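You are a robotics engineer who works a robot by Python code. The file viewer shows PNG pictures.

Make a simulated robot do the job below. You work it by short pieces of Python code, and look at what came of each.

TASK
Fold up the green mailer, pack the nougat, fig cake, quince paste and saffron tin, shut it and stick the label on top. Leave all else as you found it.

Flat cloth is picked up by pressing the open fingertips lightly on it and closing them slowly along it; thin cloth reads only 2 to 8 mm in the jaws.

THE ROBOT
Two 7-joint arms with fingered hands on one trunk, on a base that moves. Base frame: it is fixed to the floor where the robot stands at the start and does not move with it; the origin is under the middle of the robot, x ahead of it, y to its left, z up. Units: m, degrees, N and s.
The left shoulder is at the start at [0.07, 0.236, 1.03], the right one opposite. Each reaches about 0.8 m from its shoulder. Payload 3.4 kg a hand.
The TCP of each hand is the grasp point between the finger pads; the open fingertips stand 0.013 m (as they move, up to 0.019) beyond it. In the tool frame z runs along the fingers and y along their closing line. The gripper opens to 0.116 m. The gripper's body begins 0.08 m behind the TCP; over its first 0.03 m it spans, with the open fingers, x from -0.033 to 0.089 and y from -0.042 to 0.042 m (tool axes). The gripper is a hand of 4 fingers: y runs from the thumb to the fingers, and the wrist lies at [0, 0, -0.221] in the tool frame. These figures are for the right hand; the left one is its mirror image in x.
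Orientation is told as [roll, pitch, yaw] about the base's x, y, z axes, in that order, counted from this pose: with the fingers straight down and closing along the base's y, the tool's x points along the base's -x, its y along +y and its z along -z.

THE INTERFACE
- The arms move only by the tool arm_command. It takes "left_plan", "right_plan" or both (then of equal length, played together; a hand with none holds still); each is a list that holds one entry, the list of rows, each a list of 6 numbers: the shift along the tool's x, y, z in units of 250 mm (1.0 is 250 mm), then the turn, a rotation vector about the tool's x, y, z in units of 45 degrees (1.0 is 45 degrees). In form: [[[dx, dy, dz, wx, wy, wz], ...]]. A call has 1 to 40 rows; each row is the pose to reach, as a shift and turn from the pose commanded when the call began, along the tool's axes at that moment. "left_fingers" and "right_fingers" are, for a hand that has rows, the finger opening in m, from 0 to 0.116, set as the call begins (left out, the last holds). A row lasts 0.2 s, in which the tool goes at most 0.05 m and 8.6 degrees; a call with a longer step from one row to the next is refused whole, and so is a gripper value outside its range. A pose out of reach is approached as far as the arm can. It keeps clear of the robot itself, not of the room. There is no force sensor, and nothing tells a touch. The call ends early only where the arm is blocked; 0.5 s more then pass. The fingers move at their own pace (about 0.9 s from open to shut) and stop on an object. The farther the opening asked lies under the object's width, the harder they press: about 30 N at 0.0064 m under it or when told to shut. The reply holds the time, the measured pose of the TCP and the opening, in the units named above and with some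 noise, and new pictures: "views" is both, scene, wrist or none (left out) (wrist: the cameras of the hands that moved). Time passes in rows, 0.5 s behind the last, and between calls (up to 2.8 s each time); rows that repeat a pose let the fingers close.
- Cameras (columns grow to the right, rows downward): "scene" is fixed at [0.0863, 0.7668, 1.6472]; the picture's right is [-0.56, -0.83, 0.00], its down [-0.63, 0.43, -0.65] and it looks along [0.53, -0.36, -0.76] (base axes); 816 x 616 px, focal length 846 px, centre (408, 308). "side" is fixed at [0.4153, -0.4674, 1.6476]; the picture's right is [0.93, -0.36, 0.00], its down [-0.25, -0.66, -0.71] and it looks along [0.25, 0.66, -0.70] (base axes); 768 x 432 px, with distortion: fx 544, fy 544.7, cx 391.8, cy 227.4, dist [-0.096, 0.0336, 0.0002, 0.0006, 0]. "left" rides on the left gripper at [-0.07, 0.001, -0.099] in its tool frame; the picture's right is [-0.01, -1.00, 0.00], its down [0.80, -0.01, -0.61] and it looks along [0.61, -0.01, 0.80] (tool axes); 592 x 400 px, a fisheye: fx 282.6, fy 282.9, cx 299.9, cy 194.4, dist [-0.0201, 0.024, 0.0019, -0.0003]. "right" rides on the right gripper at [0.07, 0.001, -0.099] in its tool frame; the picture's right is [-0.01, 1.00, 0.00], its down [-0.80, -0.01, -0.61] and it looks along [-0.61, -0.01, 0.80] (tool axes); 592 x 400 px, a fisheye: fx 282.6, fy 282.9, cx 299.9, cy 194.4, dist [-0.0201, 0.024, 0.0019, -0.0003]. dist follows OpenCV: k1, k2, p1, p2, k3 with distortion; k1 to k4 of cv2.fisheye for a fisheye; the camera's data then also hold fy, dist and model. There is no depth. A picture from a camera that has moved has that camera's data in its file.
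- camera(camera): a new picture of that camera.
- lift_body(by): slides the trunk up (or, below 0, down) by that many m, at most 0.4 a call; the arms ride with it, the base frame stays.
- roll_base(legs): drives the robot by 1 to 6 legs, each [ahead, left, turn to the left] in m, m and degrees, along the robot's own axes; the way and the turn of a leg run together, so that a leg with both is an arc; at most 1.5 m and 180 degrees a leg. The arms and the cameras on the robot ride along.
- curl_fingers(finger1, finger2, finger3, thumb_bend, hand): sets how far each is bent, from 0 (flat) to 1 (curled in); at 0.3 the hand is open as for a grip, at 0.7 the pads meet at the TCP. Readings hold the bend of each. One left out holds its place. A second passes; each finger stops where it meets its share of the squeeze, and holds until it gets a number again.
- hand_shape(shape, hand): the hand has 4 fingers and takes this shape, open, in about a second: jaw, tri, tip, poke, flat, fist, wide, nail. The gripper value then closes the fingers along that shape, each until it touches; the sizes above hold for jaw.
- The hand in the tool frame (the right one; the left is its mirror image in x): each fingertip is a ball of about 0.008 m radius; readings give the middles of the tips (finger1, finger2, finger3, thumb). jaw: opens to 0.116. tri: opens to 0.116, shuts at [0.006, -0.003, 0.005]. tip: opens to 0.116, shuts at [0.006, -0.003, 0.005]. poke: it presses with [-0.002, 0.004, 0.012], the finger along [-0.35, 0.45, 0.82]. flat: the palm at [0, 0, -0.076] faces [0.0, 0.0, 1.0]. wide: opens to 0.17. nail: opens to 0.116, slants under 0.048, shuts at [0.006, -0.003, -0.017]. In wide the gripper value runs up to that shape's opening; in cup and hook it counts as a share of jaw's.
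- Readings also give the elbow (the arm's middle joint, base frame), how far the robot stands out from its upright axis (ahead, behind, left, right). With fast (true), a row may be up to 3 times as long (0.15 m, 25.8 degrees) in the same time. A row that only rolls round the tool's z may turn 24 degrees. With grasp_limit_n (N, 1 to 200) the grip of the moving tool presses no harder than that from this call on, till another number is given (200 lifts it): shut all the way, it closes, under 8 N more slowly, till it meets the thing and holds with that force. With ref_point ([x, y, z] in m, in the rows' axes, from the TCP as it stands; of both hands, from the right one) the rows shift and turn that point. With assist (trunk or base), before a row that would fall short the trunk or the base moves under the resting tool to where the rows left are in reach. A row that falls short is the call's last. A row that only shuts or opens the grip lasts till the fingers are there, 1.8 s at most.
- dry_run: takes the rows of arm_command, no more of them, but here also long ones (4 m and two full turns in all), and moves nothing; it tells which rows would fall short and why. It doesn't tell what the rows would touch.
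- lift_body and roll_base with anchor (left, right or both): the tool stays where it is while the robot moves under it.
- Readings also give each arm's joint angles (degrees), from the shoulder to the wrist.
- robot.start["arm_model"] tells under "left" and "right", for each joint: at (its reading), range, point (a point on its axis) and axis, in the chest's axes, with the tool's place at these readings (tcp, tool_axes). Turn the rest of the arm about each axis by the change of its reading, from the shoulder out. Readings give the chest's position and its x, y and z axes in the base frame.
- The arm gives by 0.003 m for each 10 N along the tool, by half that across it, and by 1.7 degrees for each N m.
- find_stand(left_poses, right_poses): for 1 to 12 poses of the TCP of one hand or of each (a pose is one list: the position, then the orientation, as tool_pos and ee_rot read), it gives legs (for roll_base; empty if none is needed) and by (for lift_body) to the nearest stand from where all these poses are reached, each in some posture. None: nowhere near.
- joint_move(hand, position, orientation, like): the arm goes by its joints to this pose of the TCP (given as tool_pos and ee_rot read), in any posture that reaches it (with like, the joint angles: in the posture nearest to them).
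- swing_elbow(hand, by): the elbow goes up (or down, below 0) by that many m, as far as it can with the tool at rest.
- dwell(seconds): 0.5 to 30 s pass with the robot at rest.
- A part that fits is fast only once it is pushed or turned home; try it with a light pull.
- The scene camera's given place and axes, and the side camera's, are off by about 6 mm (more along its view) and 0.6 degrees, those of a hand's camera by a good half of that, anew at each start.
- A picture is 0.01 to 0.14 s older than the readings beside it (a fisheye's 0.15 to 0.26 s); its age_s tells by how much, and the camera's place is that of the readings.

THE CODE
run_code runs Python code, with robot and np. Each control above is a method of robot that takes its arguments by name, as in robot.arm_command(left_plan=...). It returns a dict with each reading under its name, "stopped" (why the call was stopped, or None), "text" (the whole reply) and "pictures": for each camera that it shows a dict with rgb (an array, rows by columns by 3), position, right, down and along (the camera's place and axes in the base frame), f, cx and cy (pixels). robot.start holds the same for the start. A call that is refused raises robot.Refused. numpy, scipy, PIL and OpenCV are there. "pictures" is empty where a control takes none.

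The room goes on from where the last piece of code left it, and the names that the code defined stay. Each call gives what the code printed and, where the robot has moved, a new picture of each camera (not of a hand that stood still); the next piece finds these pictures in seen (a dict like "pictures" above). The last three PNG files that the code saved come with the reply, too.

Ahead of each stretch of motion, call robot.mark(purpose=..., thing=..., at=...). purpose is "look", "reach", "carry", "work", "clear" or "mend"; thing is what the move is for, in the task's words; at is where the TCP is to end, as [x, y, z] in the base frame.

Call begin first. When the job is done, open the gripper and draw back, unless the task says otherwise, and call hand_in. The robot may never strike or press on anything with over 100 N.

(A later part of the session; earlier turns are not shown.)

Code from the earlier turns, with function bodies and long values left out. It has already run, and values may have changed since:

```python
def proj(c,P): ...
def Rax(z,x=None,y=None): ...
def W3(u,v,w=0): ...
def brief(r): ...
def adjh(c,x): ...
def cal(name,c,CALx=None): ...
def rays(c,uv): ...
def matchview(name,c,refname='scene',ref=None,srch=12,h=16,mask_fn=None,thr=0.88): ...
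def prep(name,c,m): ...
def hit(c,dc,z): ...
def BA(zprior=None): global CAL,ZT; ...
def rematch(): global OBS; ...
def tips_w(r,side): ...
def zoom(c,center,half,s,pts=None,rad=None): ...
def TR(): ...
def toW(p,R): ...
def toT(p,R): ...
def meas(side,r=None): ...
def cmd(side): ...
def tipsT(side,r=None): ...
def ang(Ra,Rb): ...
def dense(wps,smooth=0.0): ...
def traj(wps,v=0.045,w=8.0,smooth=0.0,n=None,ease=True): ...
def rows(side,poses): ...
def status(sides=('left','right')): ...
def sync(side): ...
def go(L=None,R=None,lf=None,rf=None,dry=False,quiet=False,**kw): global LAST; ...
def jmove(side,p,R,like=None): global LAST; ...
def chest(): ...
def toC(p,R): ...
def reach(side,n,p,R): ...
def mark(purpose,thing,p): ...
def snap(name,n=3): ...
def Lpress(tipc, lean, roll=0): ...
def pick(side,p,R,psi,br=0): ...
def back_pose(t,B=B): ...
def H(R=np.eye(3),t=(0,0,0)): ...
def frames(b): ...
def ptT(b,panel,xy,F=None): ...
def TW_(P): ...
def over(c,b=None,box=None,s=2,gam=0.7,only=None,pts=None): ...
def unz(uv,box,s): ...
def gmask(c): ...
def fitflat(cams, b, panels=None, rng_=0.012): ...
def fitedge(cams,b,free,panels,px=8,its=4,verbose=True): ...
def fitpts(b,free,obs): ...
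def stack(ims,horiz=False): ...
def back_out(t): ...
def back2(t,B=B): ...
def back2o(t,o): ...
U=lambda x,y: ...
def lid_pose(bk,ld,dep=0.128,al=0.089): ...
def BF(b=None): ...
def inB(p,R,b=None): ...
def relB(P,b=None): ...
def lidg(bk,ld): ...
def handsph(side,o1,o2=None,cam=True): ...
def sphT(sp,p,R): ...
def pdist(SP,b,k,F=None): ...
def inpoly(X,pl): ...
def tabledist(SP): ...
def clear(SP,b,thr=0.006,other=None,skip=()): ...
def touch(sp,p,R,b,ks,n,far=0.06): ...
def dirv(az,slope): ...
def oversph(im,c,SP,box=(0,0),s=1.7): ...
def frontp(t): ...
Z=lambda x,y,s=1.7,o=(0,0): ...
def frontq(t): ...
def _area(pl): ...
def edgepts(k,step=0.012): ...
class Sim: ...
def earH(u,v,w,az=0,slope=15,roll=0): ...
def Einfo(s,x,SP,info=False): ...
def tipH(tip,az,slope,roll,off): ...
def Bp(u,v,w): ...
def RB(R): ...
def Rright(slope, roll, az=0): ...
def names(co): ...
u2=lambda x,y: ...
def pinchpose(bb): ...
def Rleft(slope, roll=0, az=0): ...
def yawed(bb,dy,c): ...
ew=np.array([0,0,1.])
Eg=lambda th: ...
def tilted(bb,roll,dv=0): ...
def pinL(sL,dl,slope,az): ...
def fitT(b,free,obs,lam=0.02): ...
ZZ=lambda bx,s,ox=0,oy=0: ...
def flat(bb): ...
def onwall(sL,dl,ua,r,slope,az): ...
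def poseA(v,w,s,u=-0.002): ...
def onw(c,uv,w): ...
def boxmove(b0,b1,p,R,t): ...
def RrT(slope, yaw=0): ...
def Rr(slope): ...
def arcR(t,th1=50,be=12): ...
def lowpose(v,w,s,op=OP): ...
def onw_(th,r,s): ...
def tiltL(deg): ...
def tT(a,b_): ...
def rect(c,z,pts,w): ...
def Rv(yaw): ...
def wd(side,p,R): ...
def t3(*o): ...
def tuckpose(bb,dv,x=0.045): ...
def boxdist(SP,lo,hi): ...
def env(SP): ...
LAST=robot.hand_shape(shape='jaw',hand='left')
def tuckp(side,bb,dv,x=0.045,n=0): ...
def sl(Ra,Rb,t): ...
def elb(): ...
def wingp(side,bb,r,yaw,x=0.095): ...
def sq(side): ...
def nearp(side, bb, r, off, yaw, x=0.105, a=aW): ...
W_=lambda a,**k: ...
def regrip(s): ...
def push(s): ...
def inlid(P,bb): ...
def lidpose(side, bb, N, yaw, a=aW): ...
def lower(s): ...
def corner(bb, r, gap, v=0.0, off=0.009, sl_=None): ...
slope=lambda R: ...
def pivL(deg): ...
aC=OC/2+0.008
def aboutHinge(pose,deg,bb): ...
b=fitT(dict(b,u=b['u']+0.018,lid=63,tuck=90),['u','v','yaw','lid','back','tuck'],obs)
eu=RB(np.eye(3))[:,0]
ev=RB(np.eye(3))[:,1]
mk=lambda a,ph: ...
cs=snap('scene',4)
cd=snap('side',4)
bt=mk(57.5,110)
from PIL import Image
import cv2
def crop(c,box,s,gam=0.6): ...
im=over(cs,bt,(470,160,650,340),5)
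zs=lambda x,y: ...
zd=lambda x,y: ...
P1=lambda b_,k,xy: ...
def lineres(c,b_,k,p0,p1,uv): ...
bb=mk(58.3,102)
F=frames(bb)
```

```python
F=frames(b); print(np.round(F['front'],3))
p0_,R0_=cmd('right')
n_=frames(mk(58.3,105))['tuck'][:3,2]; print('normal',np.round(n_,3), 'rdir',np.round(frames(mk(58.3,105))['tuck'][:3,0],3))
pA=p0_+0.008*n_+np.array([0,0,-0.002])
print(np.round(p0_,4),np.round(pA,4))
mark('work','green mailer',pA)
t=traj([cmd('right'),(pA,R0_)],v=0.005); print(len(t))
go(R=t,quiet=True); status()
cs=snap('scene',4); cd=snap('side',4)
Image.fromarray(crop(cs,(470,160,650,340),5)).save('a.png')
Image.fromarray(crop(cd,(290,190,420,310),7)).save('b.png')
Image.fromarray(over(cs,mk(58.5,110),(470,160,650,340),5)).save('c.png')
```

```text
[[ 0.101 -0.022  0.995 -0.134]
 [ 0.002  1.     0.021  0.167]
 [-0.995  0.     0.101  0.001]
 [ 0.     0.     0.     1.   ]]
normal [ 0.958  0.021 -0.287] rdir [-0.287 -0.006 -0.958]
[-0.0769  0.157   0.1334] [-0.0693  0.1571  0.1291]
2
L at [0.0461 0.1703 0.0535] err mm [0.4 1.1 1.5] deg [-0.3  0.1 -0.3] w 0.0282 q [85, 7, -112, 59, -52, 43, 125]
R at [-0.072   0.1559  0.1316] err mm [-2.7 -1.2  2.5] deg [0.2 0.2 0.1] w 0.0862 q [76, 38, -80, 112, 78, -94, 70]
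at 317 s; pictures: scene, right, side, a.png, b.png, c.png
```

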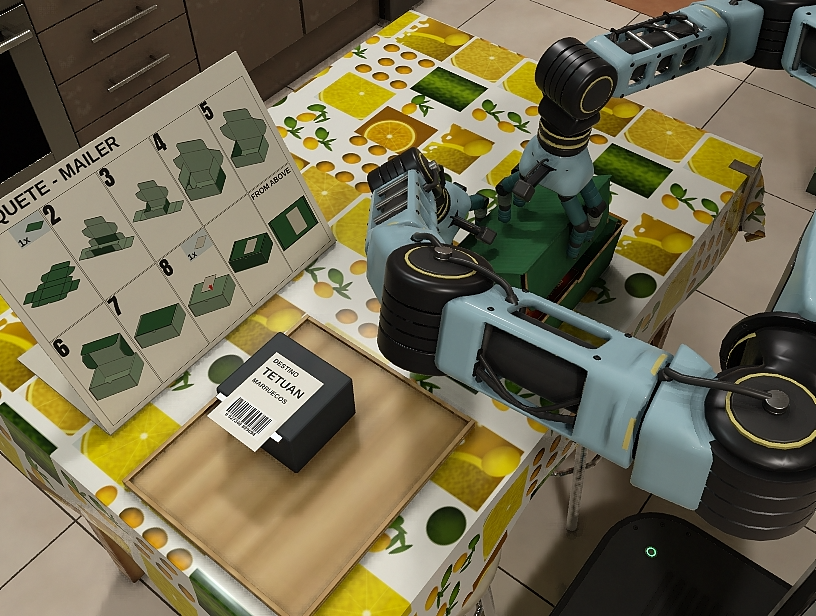

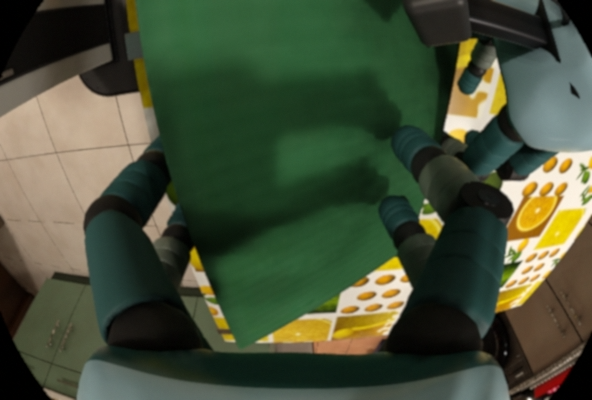

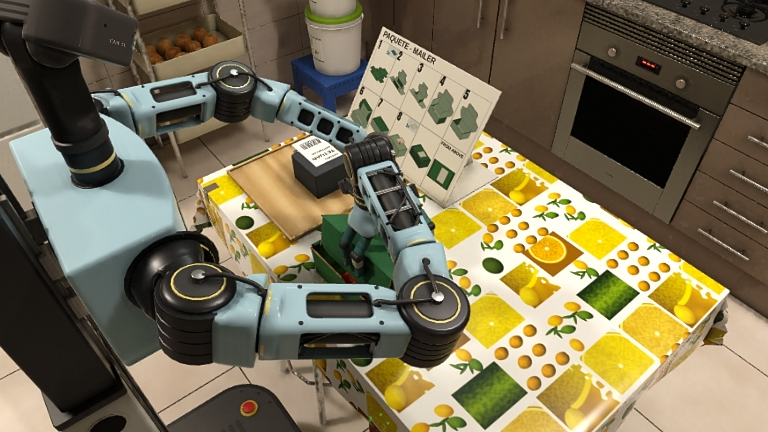

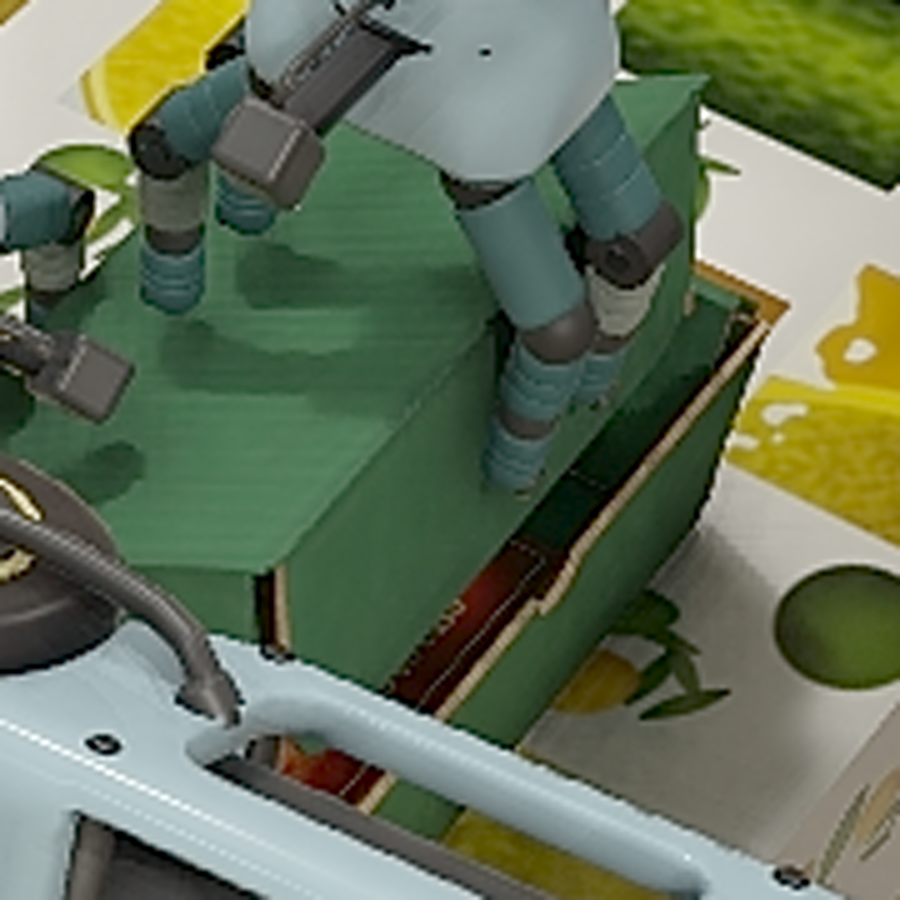

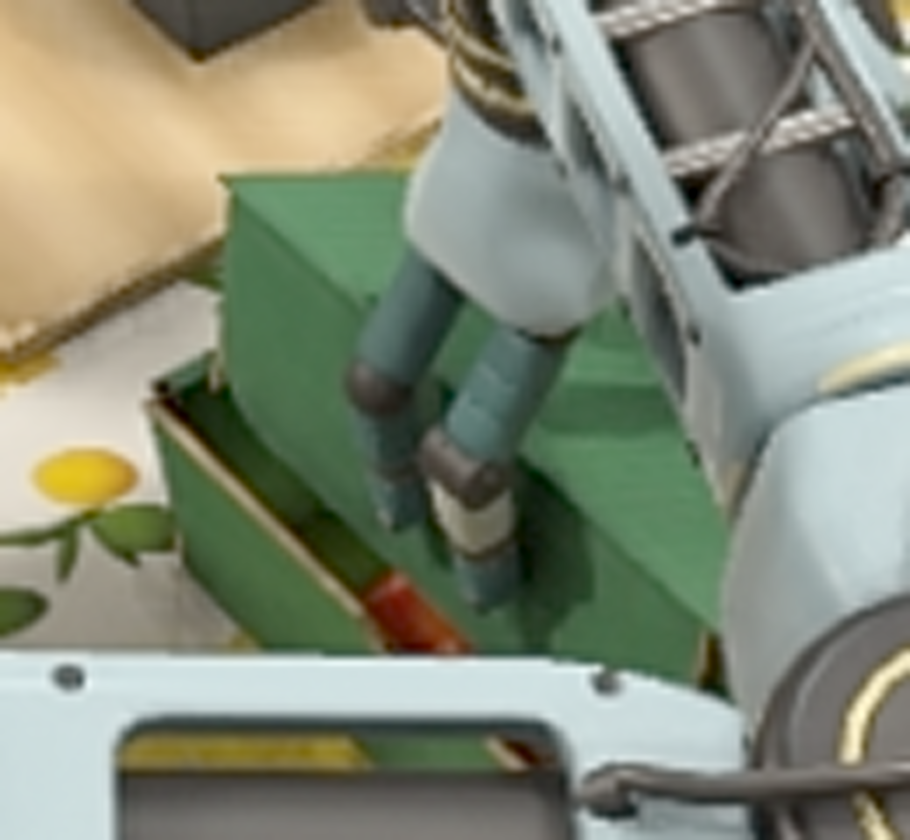

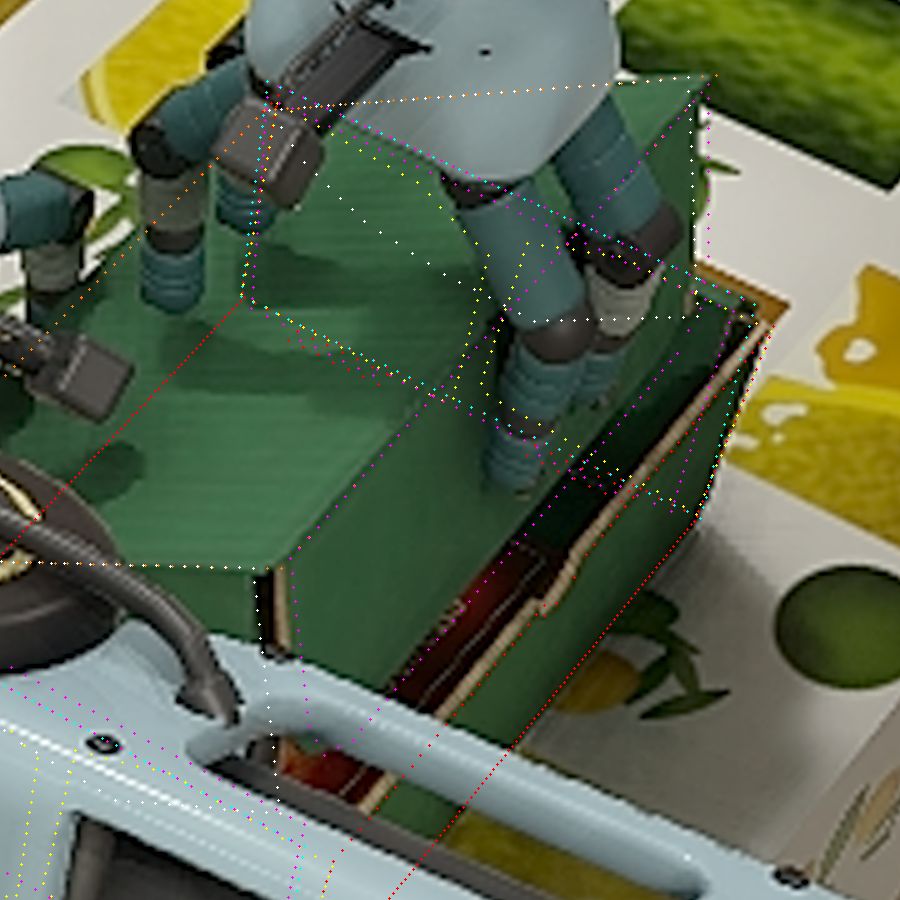

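```python
pc,Rc=cmd('right')
bb=mk(58.5,112); F=frames(bb)
Ncmd=pc+Rc@np.array([0,0,0.005]); 
cands=[Ncmd+s*aC*Rc[:,1] for s in(1,-1)]; Nn=min(cands,key=lambda q:q[0])
loc=(Nn-F['tuck'][:3,3])@F['tuck'][:3,:3]; print('cmd near tip in tuck frame',np.round(loc,4))
r_,v_,off_=loc[0],loc[1],-loc[2]
wp=[]
for al,ph,gap in [(58.5,112,None),(61,109.5,0.004),(64,106.5,0.001),(67,104,-0.001)]:
    bb=mk(al,ph); tip=P1(bb,'tuck',(0.075,0))
    p,R=corner(bb,r_,gap if gap is not None else 0.005,v=v_,off=off_)
    print(al,ph,'tip',np.round([(tip-Bp(0,0,0))@eu,tip[2]],4),np.round(p,4),round(slope(R),1))
    if gap is not None: wp.append((p,R))
print(np.round(pc,4),slope(Rc))
t=traj([cmd('right')]+wp,v=0.008); print(len(t))
print(robot.dry_run(right_plan=[rows('right',t)])['text'][:300])
```

```text
cmd near tip in tuck frame [ 0.0424 -0.0115  0.0005]
58.5 112 tip [-0.0683  0.0896] [-0.0689  0.1571  0.1265] 90.1
61 109.5 tip [-0.0717  0.0839] [-0.0725  0.1571  0.1229] 87.8
64 106.5 tip [-0.0753  0.0769] [-0.0763  0.157   0.1172] 86.3
67 104 tip [-0.0779  0.0696] [-0.0795  0.1569  0.1118] 84.3
[-0.0693  0.1571  0.1291] 87.2019980572706
4
every row is in reach
right fingertips at the last pose, as now bent (base frame): [[0.668, 0.227, 0.862], [0.681, 0.191, 0.862], [0.586, 0.158, 0.853], [0.573, 0.194, 0.852]]
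at 317 s; pictures: scene, side
```

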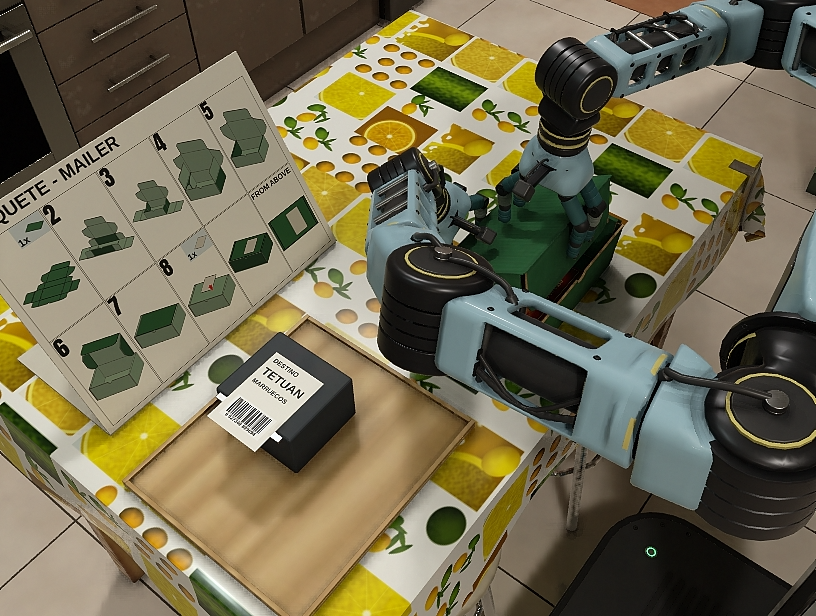

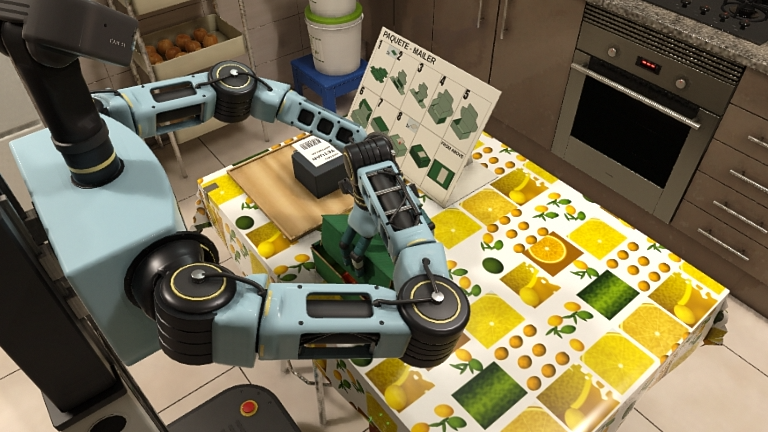

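```python
mark('work','green mailer',wp[-1][0])
go(R=t,quiet=True); status()
cs=snap('scene',4); cd=snap('side',4)
Image.fromarray(crop(cs,(470,160,650,340),5)).save('a.png')
Image.fromarray(crop(cd,(290,190,420,310),7)).save('b.png')
Image.fromarray(over(cs,mk(66,104),(470,160,650,340),5)).save('c.png')
```

```text
L at [0.0463 0.1701 0.0533] err mm [0.6 1.  1.3] deg [-0.2  0.1 -0.3] w 0.0281 q [85, 7, -112, 59, -52, 43, 125]
R at [-0.0789  0.1567  0.1147] err mm [ 0.6 -0.2  2.9] deg [ 0.1 -0.5  0.1] w 0.0831 q [74, 40, -81, 117, 72, -92, 73]
at 319 s; pictures: scene, right, side, a.png, b.png, c.png
```

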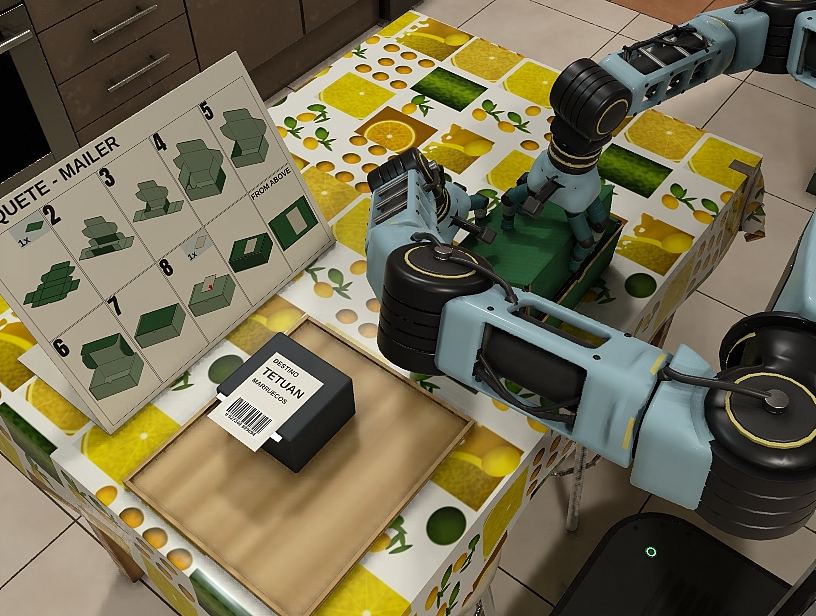

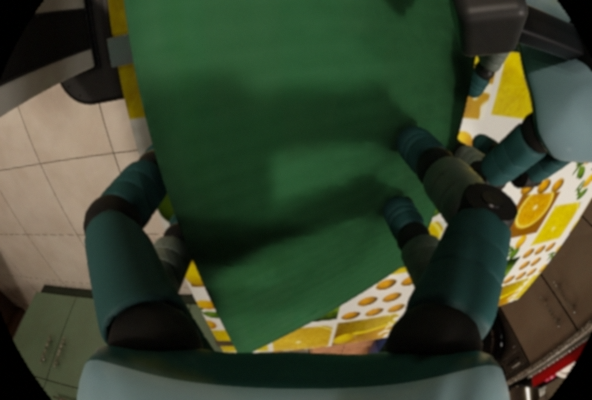

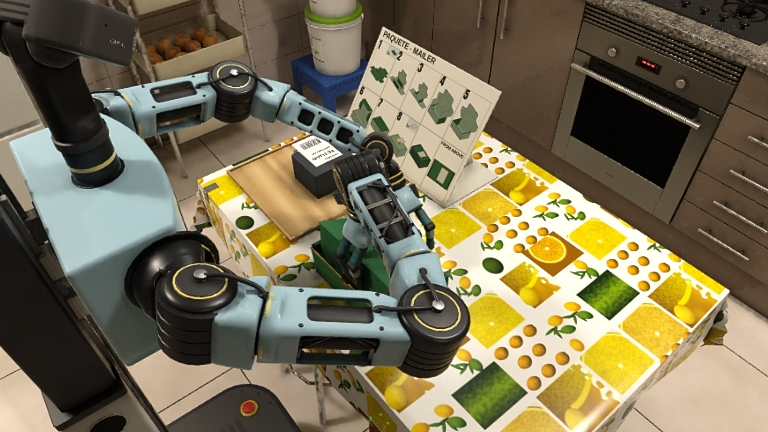

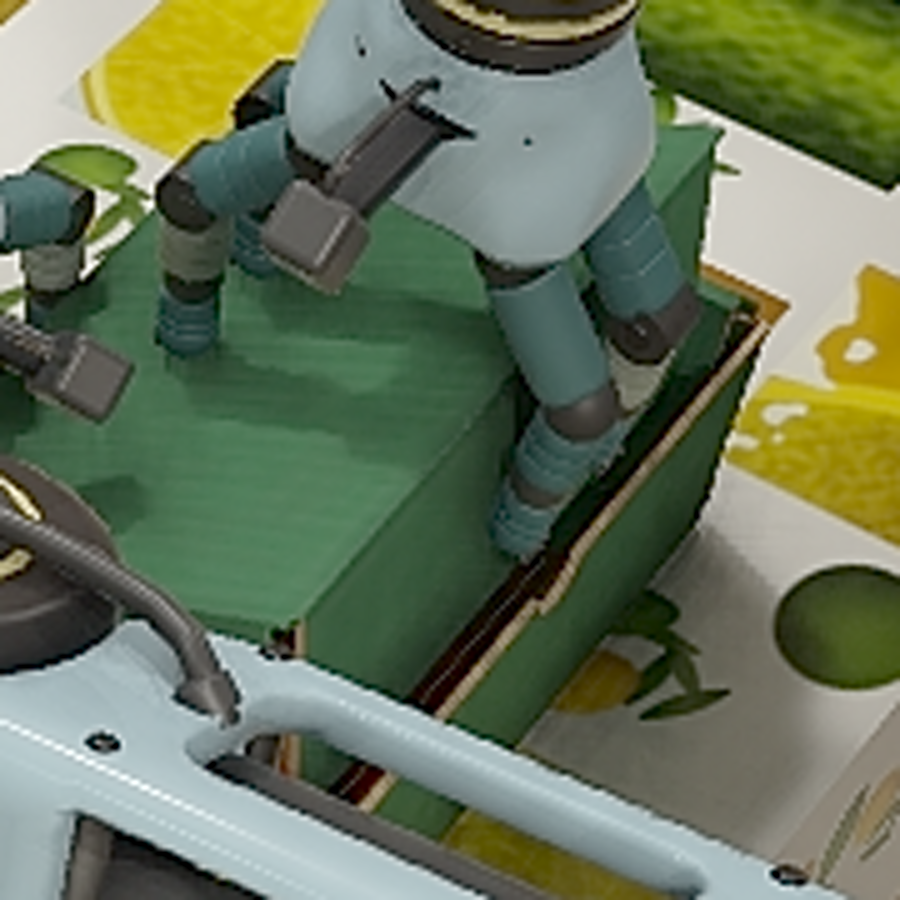

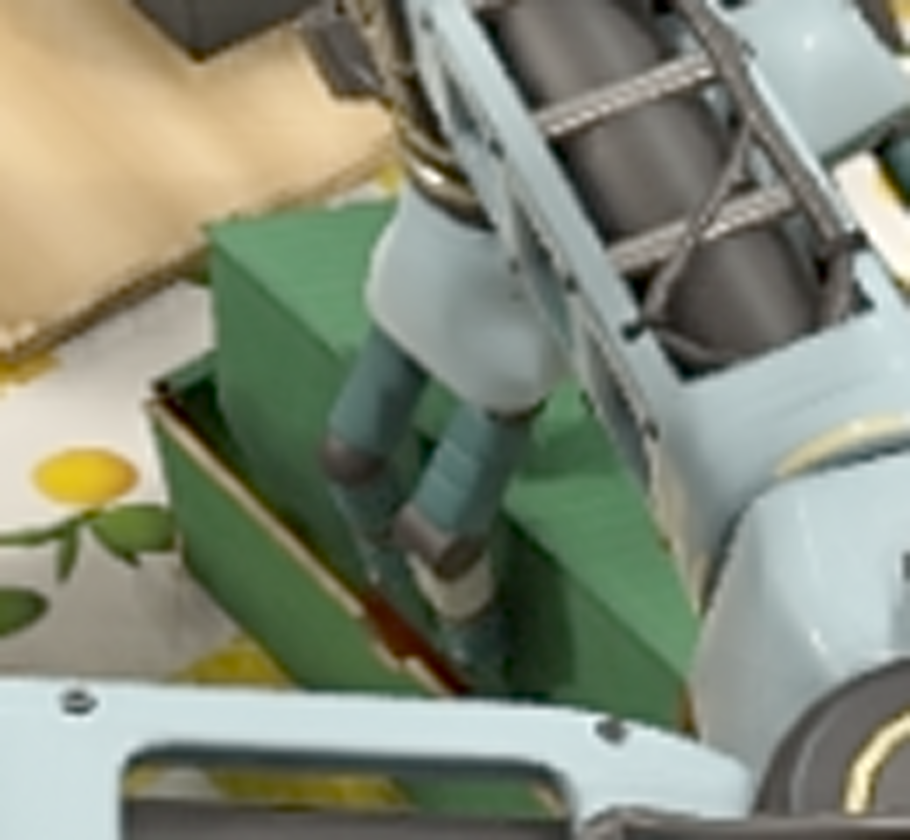

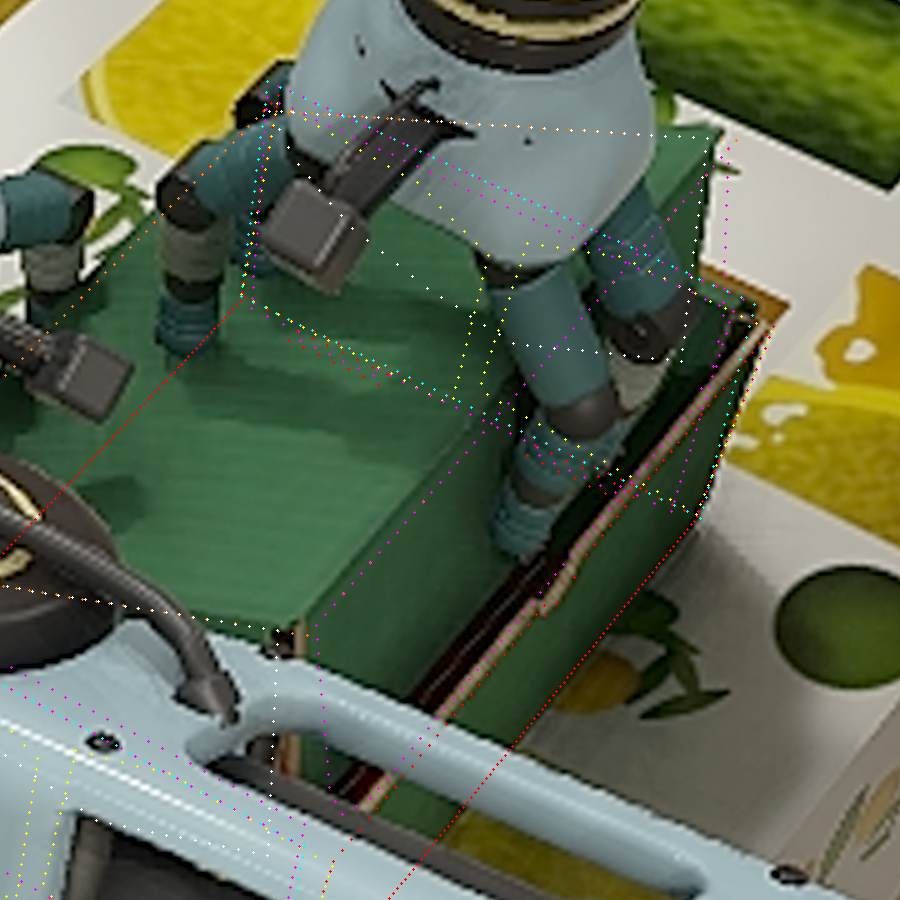

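```python
def presslid(al,x,op,sl_=88,pen=0.0,v=-0.0115):
    bb=dict(mk(al,90)); Fl=frames(bb)['lid']
    Nf=Fl[:3,:3]@np.array([x,v,-(0.009-pen)])+Fl[:3,3]
    d=np.sin(np.radians(sl_))*eu+np.cos(np.radians(sl_))*ew
    z=np.cross(ev,d); z*=-np.sign(z[2]); a=op/2+0.008
    return Nf-a*d-0.005*z,Rax(z,x=ev)
F=frames(mk(65.5,110))
for t_ in tipsT('right'): print(np.round((t_-F['lid'][:3,3])@F['lid'][:3,:3],4))
print(np.round(cmd('right')[0],4))
for al in (66.5,70,75,80,85,90,92): print(al,np.round(presslid(al,0.074,0.108,sl_=85,pen=0.002)[0],4))
w1=[presslid(67,0.074,0.108,85,0.002),presslid(71,0.074,0.108,85,0.002)]
mark('work','green mailer',w1[-1][0])
t=traj([cmd('right')]+w1,v=0.008,n=3); print([np.round(p,4) for p,R in t])
go(R=t,rf=0.108,quiet=True); status()
cs=snap('scene',4); cd=snap('side',4)
Image.fromarray(crop(cs,(470,160,650,340),5)).save('a.png')
Image.fromarray(crop(cd,(290,190,420,310),7)).save('b.png')
Image.fromarray(over(cs,mk(70,100),(470,160,650,340),5)).save('c.png')
```

```text
[ 0.0531  0.0071 -0.0099]
[ 0.0533 -0.0306 -0.01  ]
[ 0.1394 -0.0308  0.041 ]
[0.1394 0.0068 0.0414]
[-0.0795  0.1569  0.1118]
66.5 [-0.1124  0.1562  0.1204]
70 [-0.1145  0.1562  0.1164]
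75 [-0.117   0.1561  0.1104]
80 [-0.119   0.1561  0.1042]
85 [-0.1205  0.156   0.0979]
90 [-0.1213  0.156   0.0915]
92 [-0.1215  0.156   0.0889]
[array([-0.0923,  0.1566,  0.1149]), array([-0.105 ,  0.1564,  0.118 ]), array([-0.115 ,  0.1561,  0.1152])]
L at [0.0455 0.1702 0.0525] err mm [-0.3  1.   0.5] deg [-0.2  0.1 -0.1] w 0.0282 q [85, 7, -112, 60, -52, 42, 125]
R at [-0.1158  0.156   0.1167] err mm [-0.8 -0.1  1.5] deg [ 0.1 -0.4  0. ] w 0.1099 q [74, 42, -82, 124, 73, -93, 79]
at 320 s; pictures: scene, right, side, a.png, b.png, c.png
```

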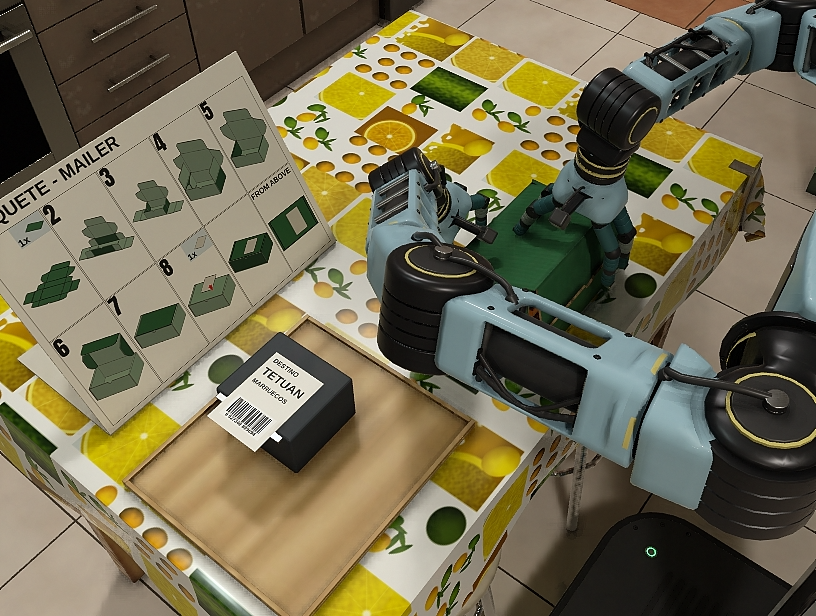

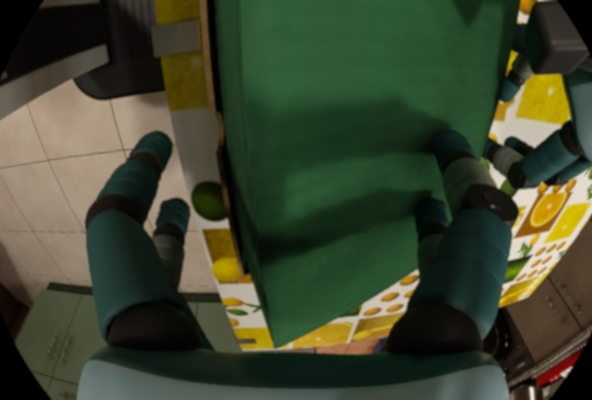

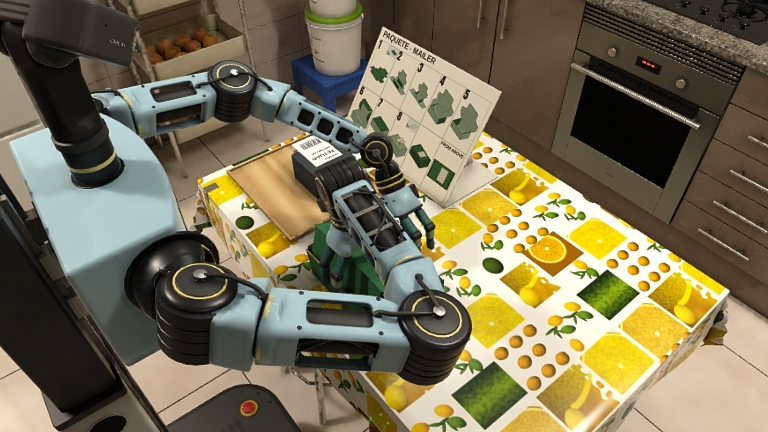

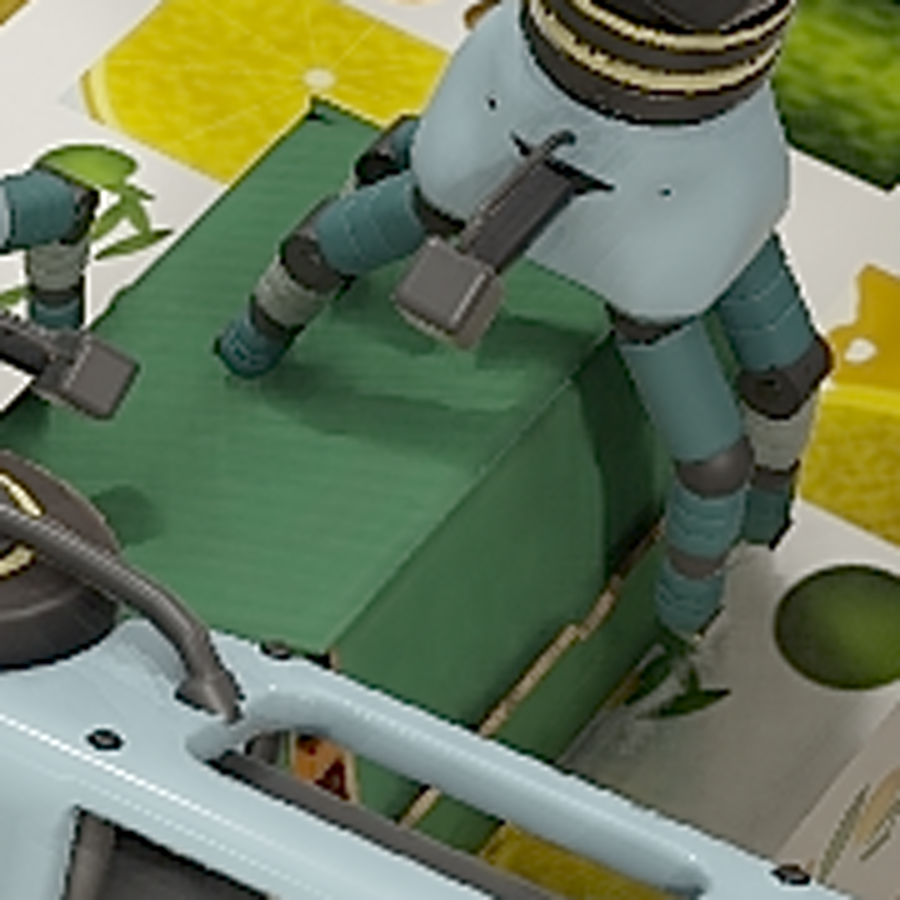

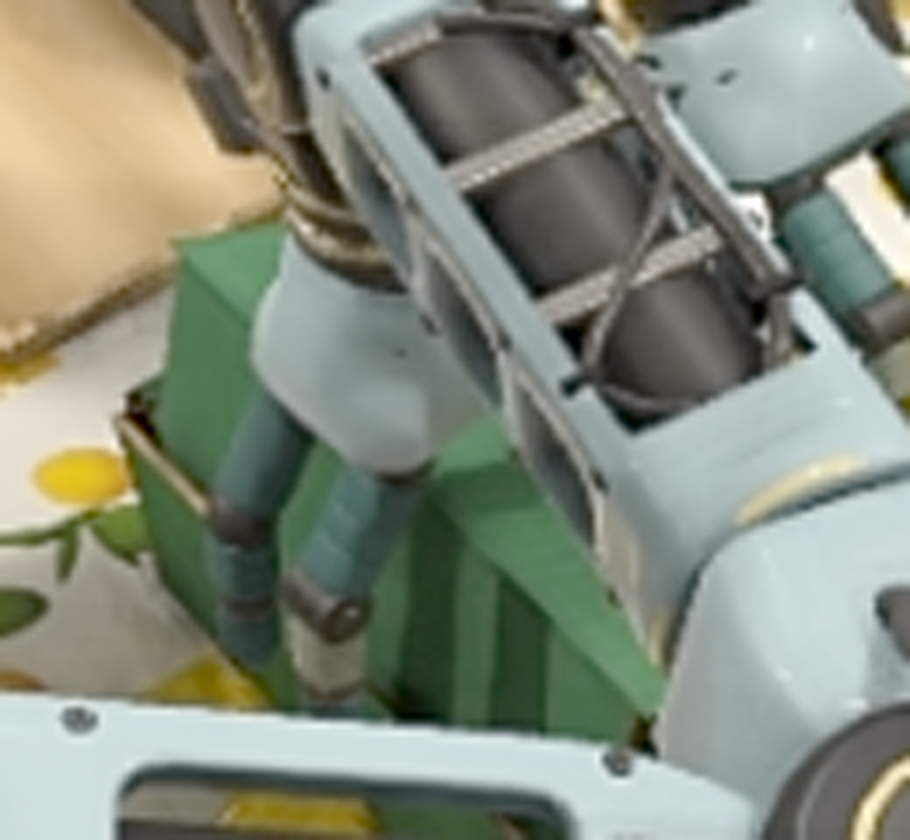

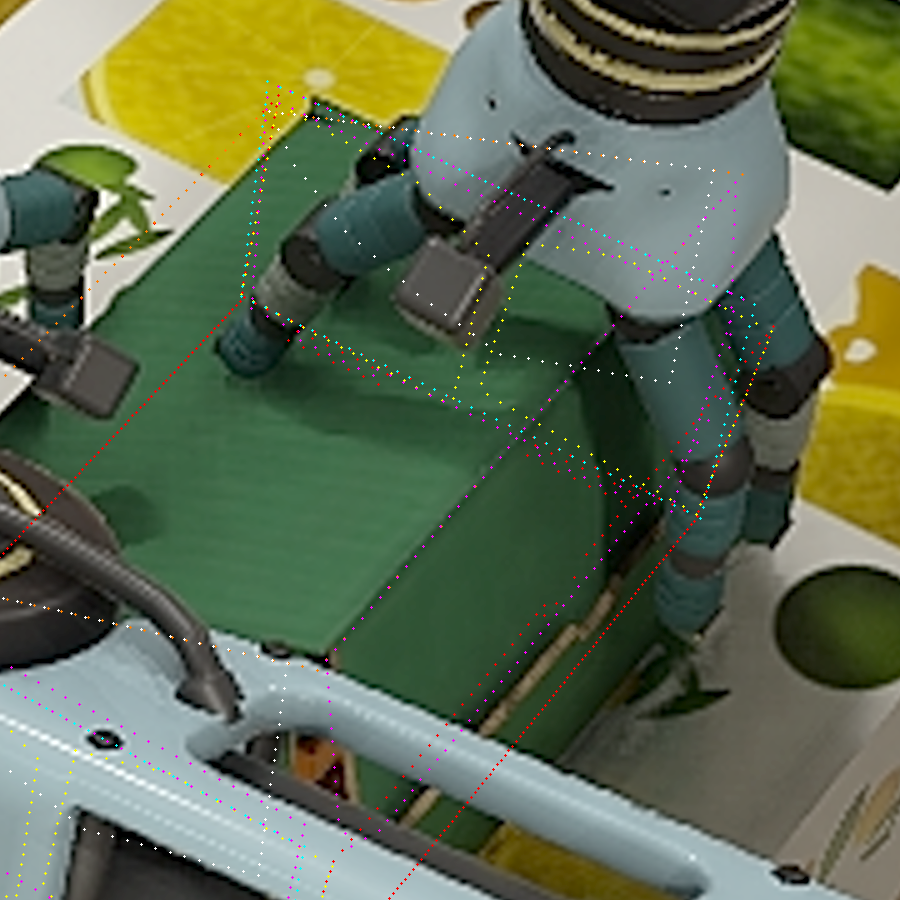

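```python
print(np.round(frames(b)['back'],3))
obs=[(cs,'lid',(0.1505,0.107),zs(330,652)),(cd,'lid',(0.1505,0.107),zd(178,243)),(cd,'lid',(0.1505,-0.107),zd(662,712)),(cd,'front',(-0.084,0.1172),zd(120,420)),(cs,'lid',(0,-0.107),zs(305,118)),(cs,'front',(-0.084,0.022),zs(568,632))]
b1=fitT(mk(67,100),['u','v','yaw','lid'],obs[:5])
b1['tuck']=100
cr=snap('right',2)
Image.fromarray(over(cs,b1,(470,160,650,340),5)).save('a.png')
Image.fromarray(over(cd,b1,(290,190,420,310),7)).save('b.png')
Image.fromarray(over(cr,b1,(100,0,592,400),2)).save('c.png')
F=frames(b1)
for t_ in tipsT('right'): print(np.round((t_-F['lid'][:3,3])@F['lid'][:3,:3],4))
print(LAST.get('right_bend'), [k for k in LAST if 'bend' in k or 'finger' in k])
```

```text
[[-0.049 -0.022 -0.999  0.019]
 [-0.001  1.    -0.022  0.171]
 [ 0.999  0.    -0.049  0.001]
 [ 0.     0.     0.     1.   ]]
{'u': -0.0661, 'v': 0.1667, 'yaw': 0.2, 'lid': 62.7} res [ 0.2 -2.2 -0.4  0.3 -1.   0.7 -0.1 -1.2 -0.8  0.1]
[ 0.0635  0.0101 -0.0083]
[ 0.0629 -0.0283 -0.0087]
[ 0.1757 -0.0306  0.0577]
[0.1752 0.0074 0.0569]
[0.28, 0.29, 0.33, 0.33] ['left_bend', 'left_fingertips', 'right_bend', 'right_fingertips']
at 320 s; pictures: a.png, b.png, c.png
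```

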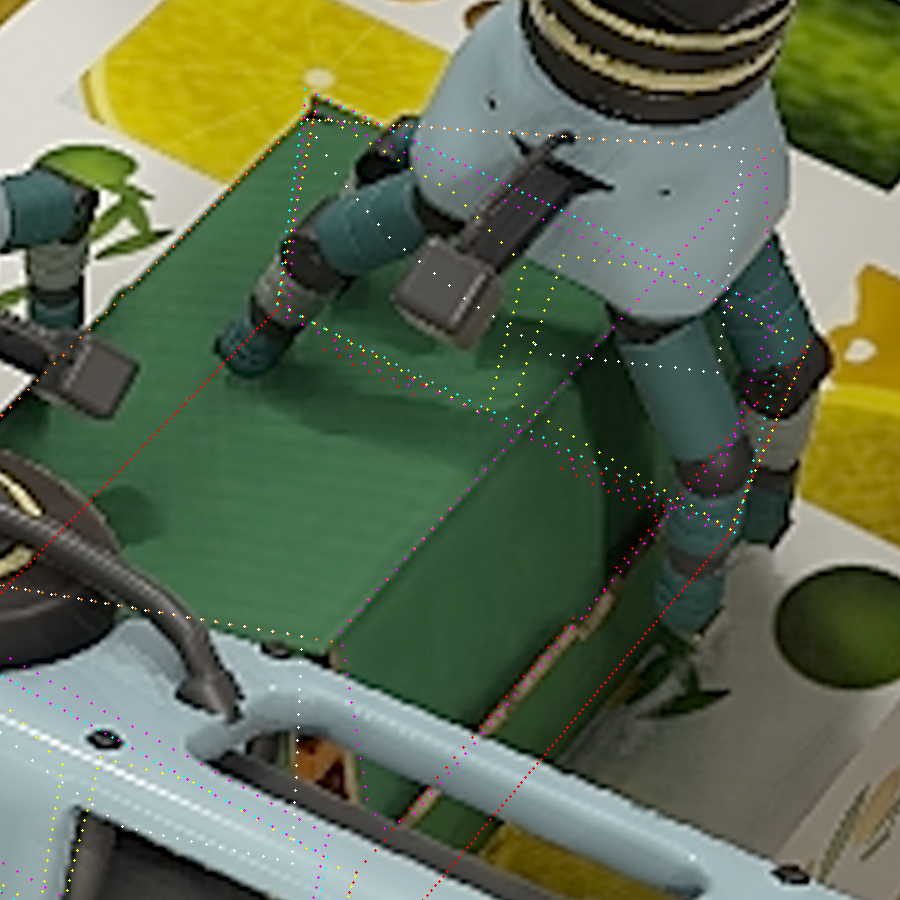

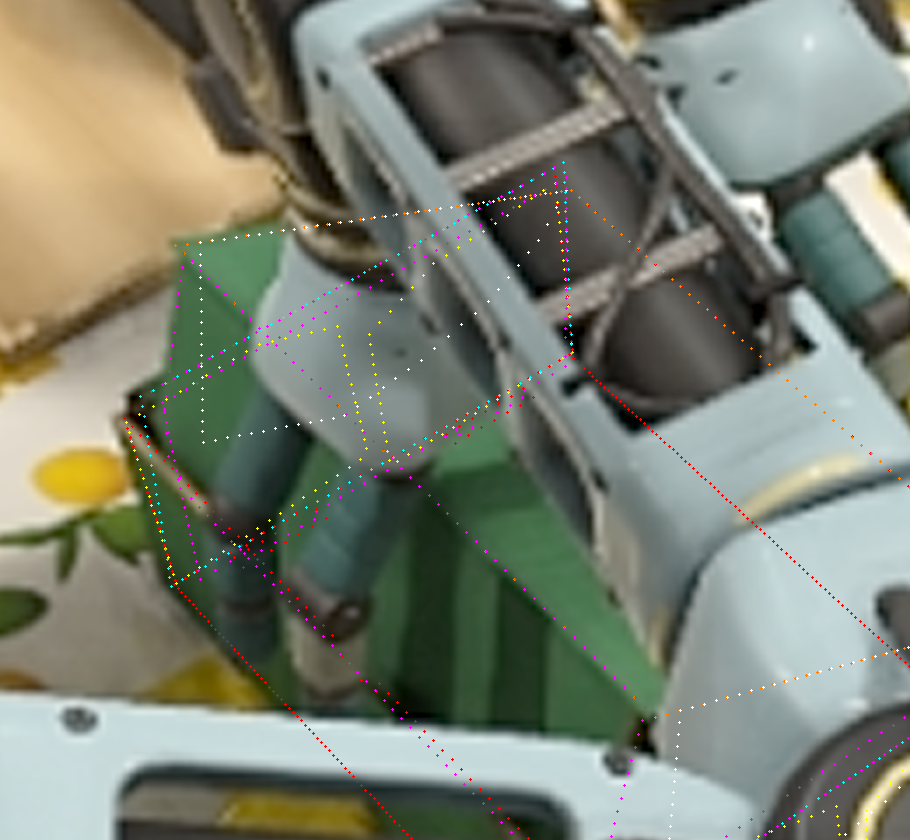

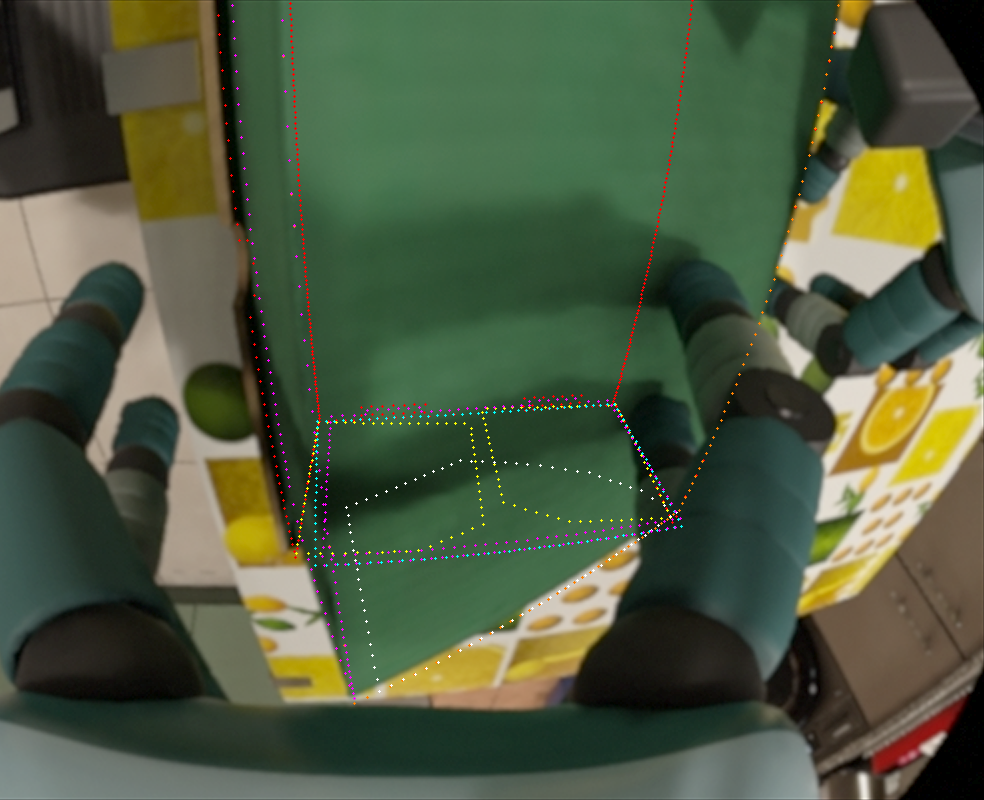

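```python
b=dict(b1); BX=dict(b); b0=dict(b)
eu=Bp(1,0,0)-Bp(0,0,0); ev=Bp(0,1,0)-Bp(0,0,0)
pc,Rc=cmd('right')
def lp(al,x=0.063,z=-0.0085):
    Fl=frames(mk(al,100))['lid']; return Fl[:3,:3]@np.array([x,0,z])+Fl[:3,3]
a0=b['lid']+b['back']-90
w2=[(pc+lp(al)-lp(a0),Rc) for al in (72,78,84)]
print(a0,[np.round(p,4) for p,R in w2])
mark('work','green mailer',w2[-1][0])
t=traj([cmd('right')]+w2,v=0.006); print(len(t))
go(R=t,quiet=True); status(); print(LAST['right_bend'])
cs=snap('scene',4); cd=snap('side',4)
Image.fromarray(crop(cs,(470,160,650,340),5)).save('a.png')
Image.fromarray(crop(cd,(290,190,420,310),7)).save('b.png')
Image.fromarray(over(cs,mk(80,98),(470,160,650,340),5)).save('c.png')
```

```text
65.5134367012061 [array([-0.1185,  0.1561,  0.1089]), array([-0.1211,  0.1561,  0.1028]), array([-0.123 ,  0.1561,  0.0964])]
5
L at [0.0457 0.1702 0.0524] err mm [-0.   1.1  0.4] deg [-0.2  0.1 -0.1] w 0.0282 q [85, 7, -112, 60, -52, 42, 125]
R at [-0.1221  0.1558  0.0973] err mm [ 0.9 -0.3  0.9] deg [ 0.  -0.7  0. ] w 0.1071 q [72, 42, -84, 125, 69, -91, 80]
[0.33, 0.33, 0.33, 0.33]
at 321 s; pictures: scene, right, side, a.png, b.png, c.png
```

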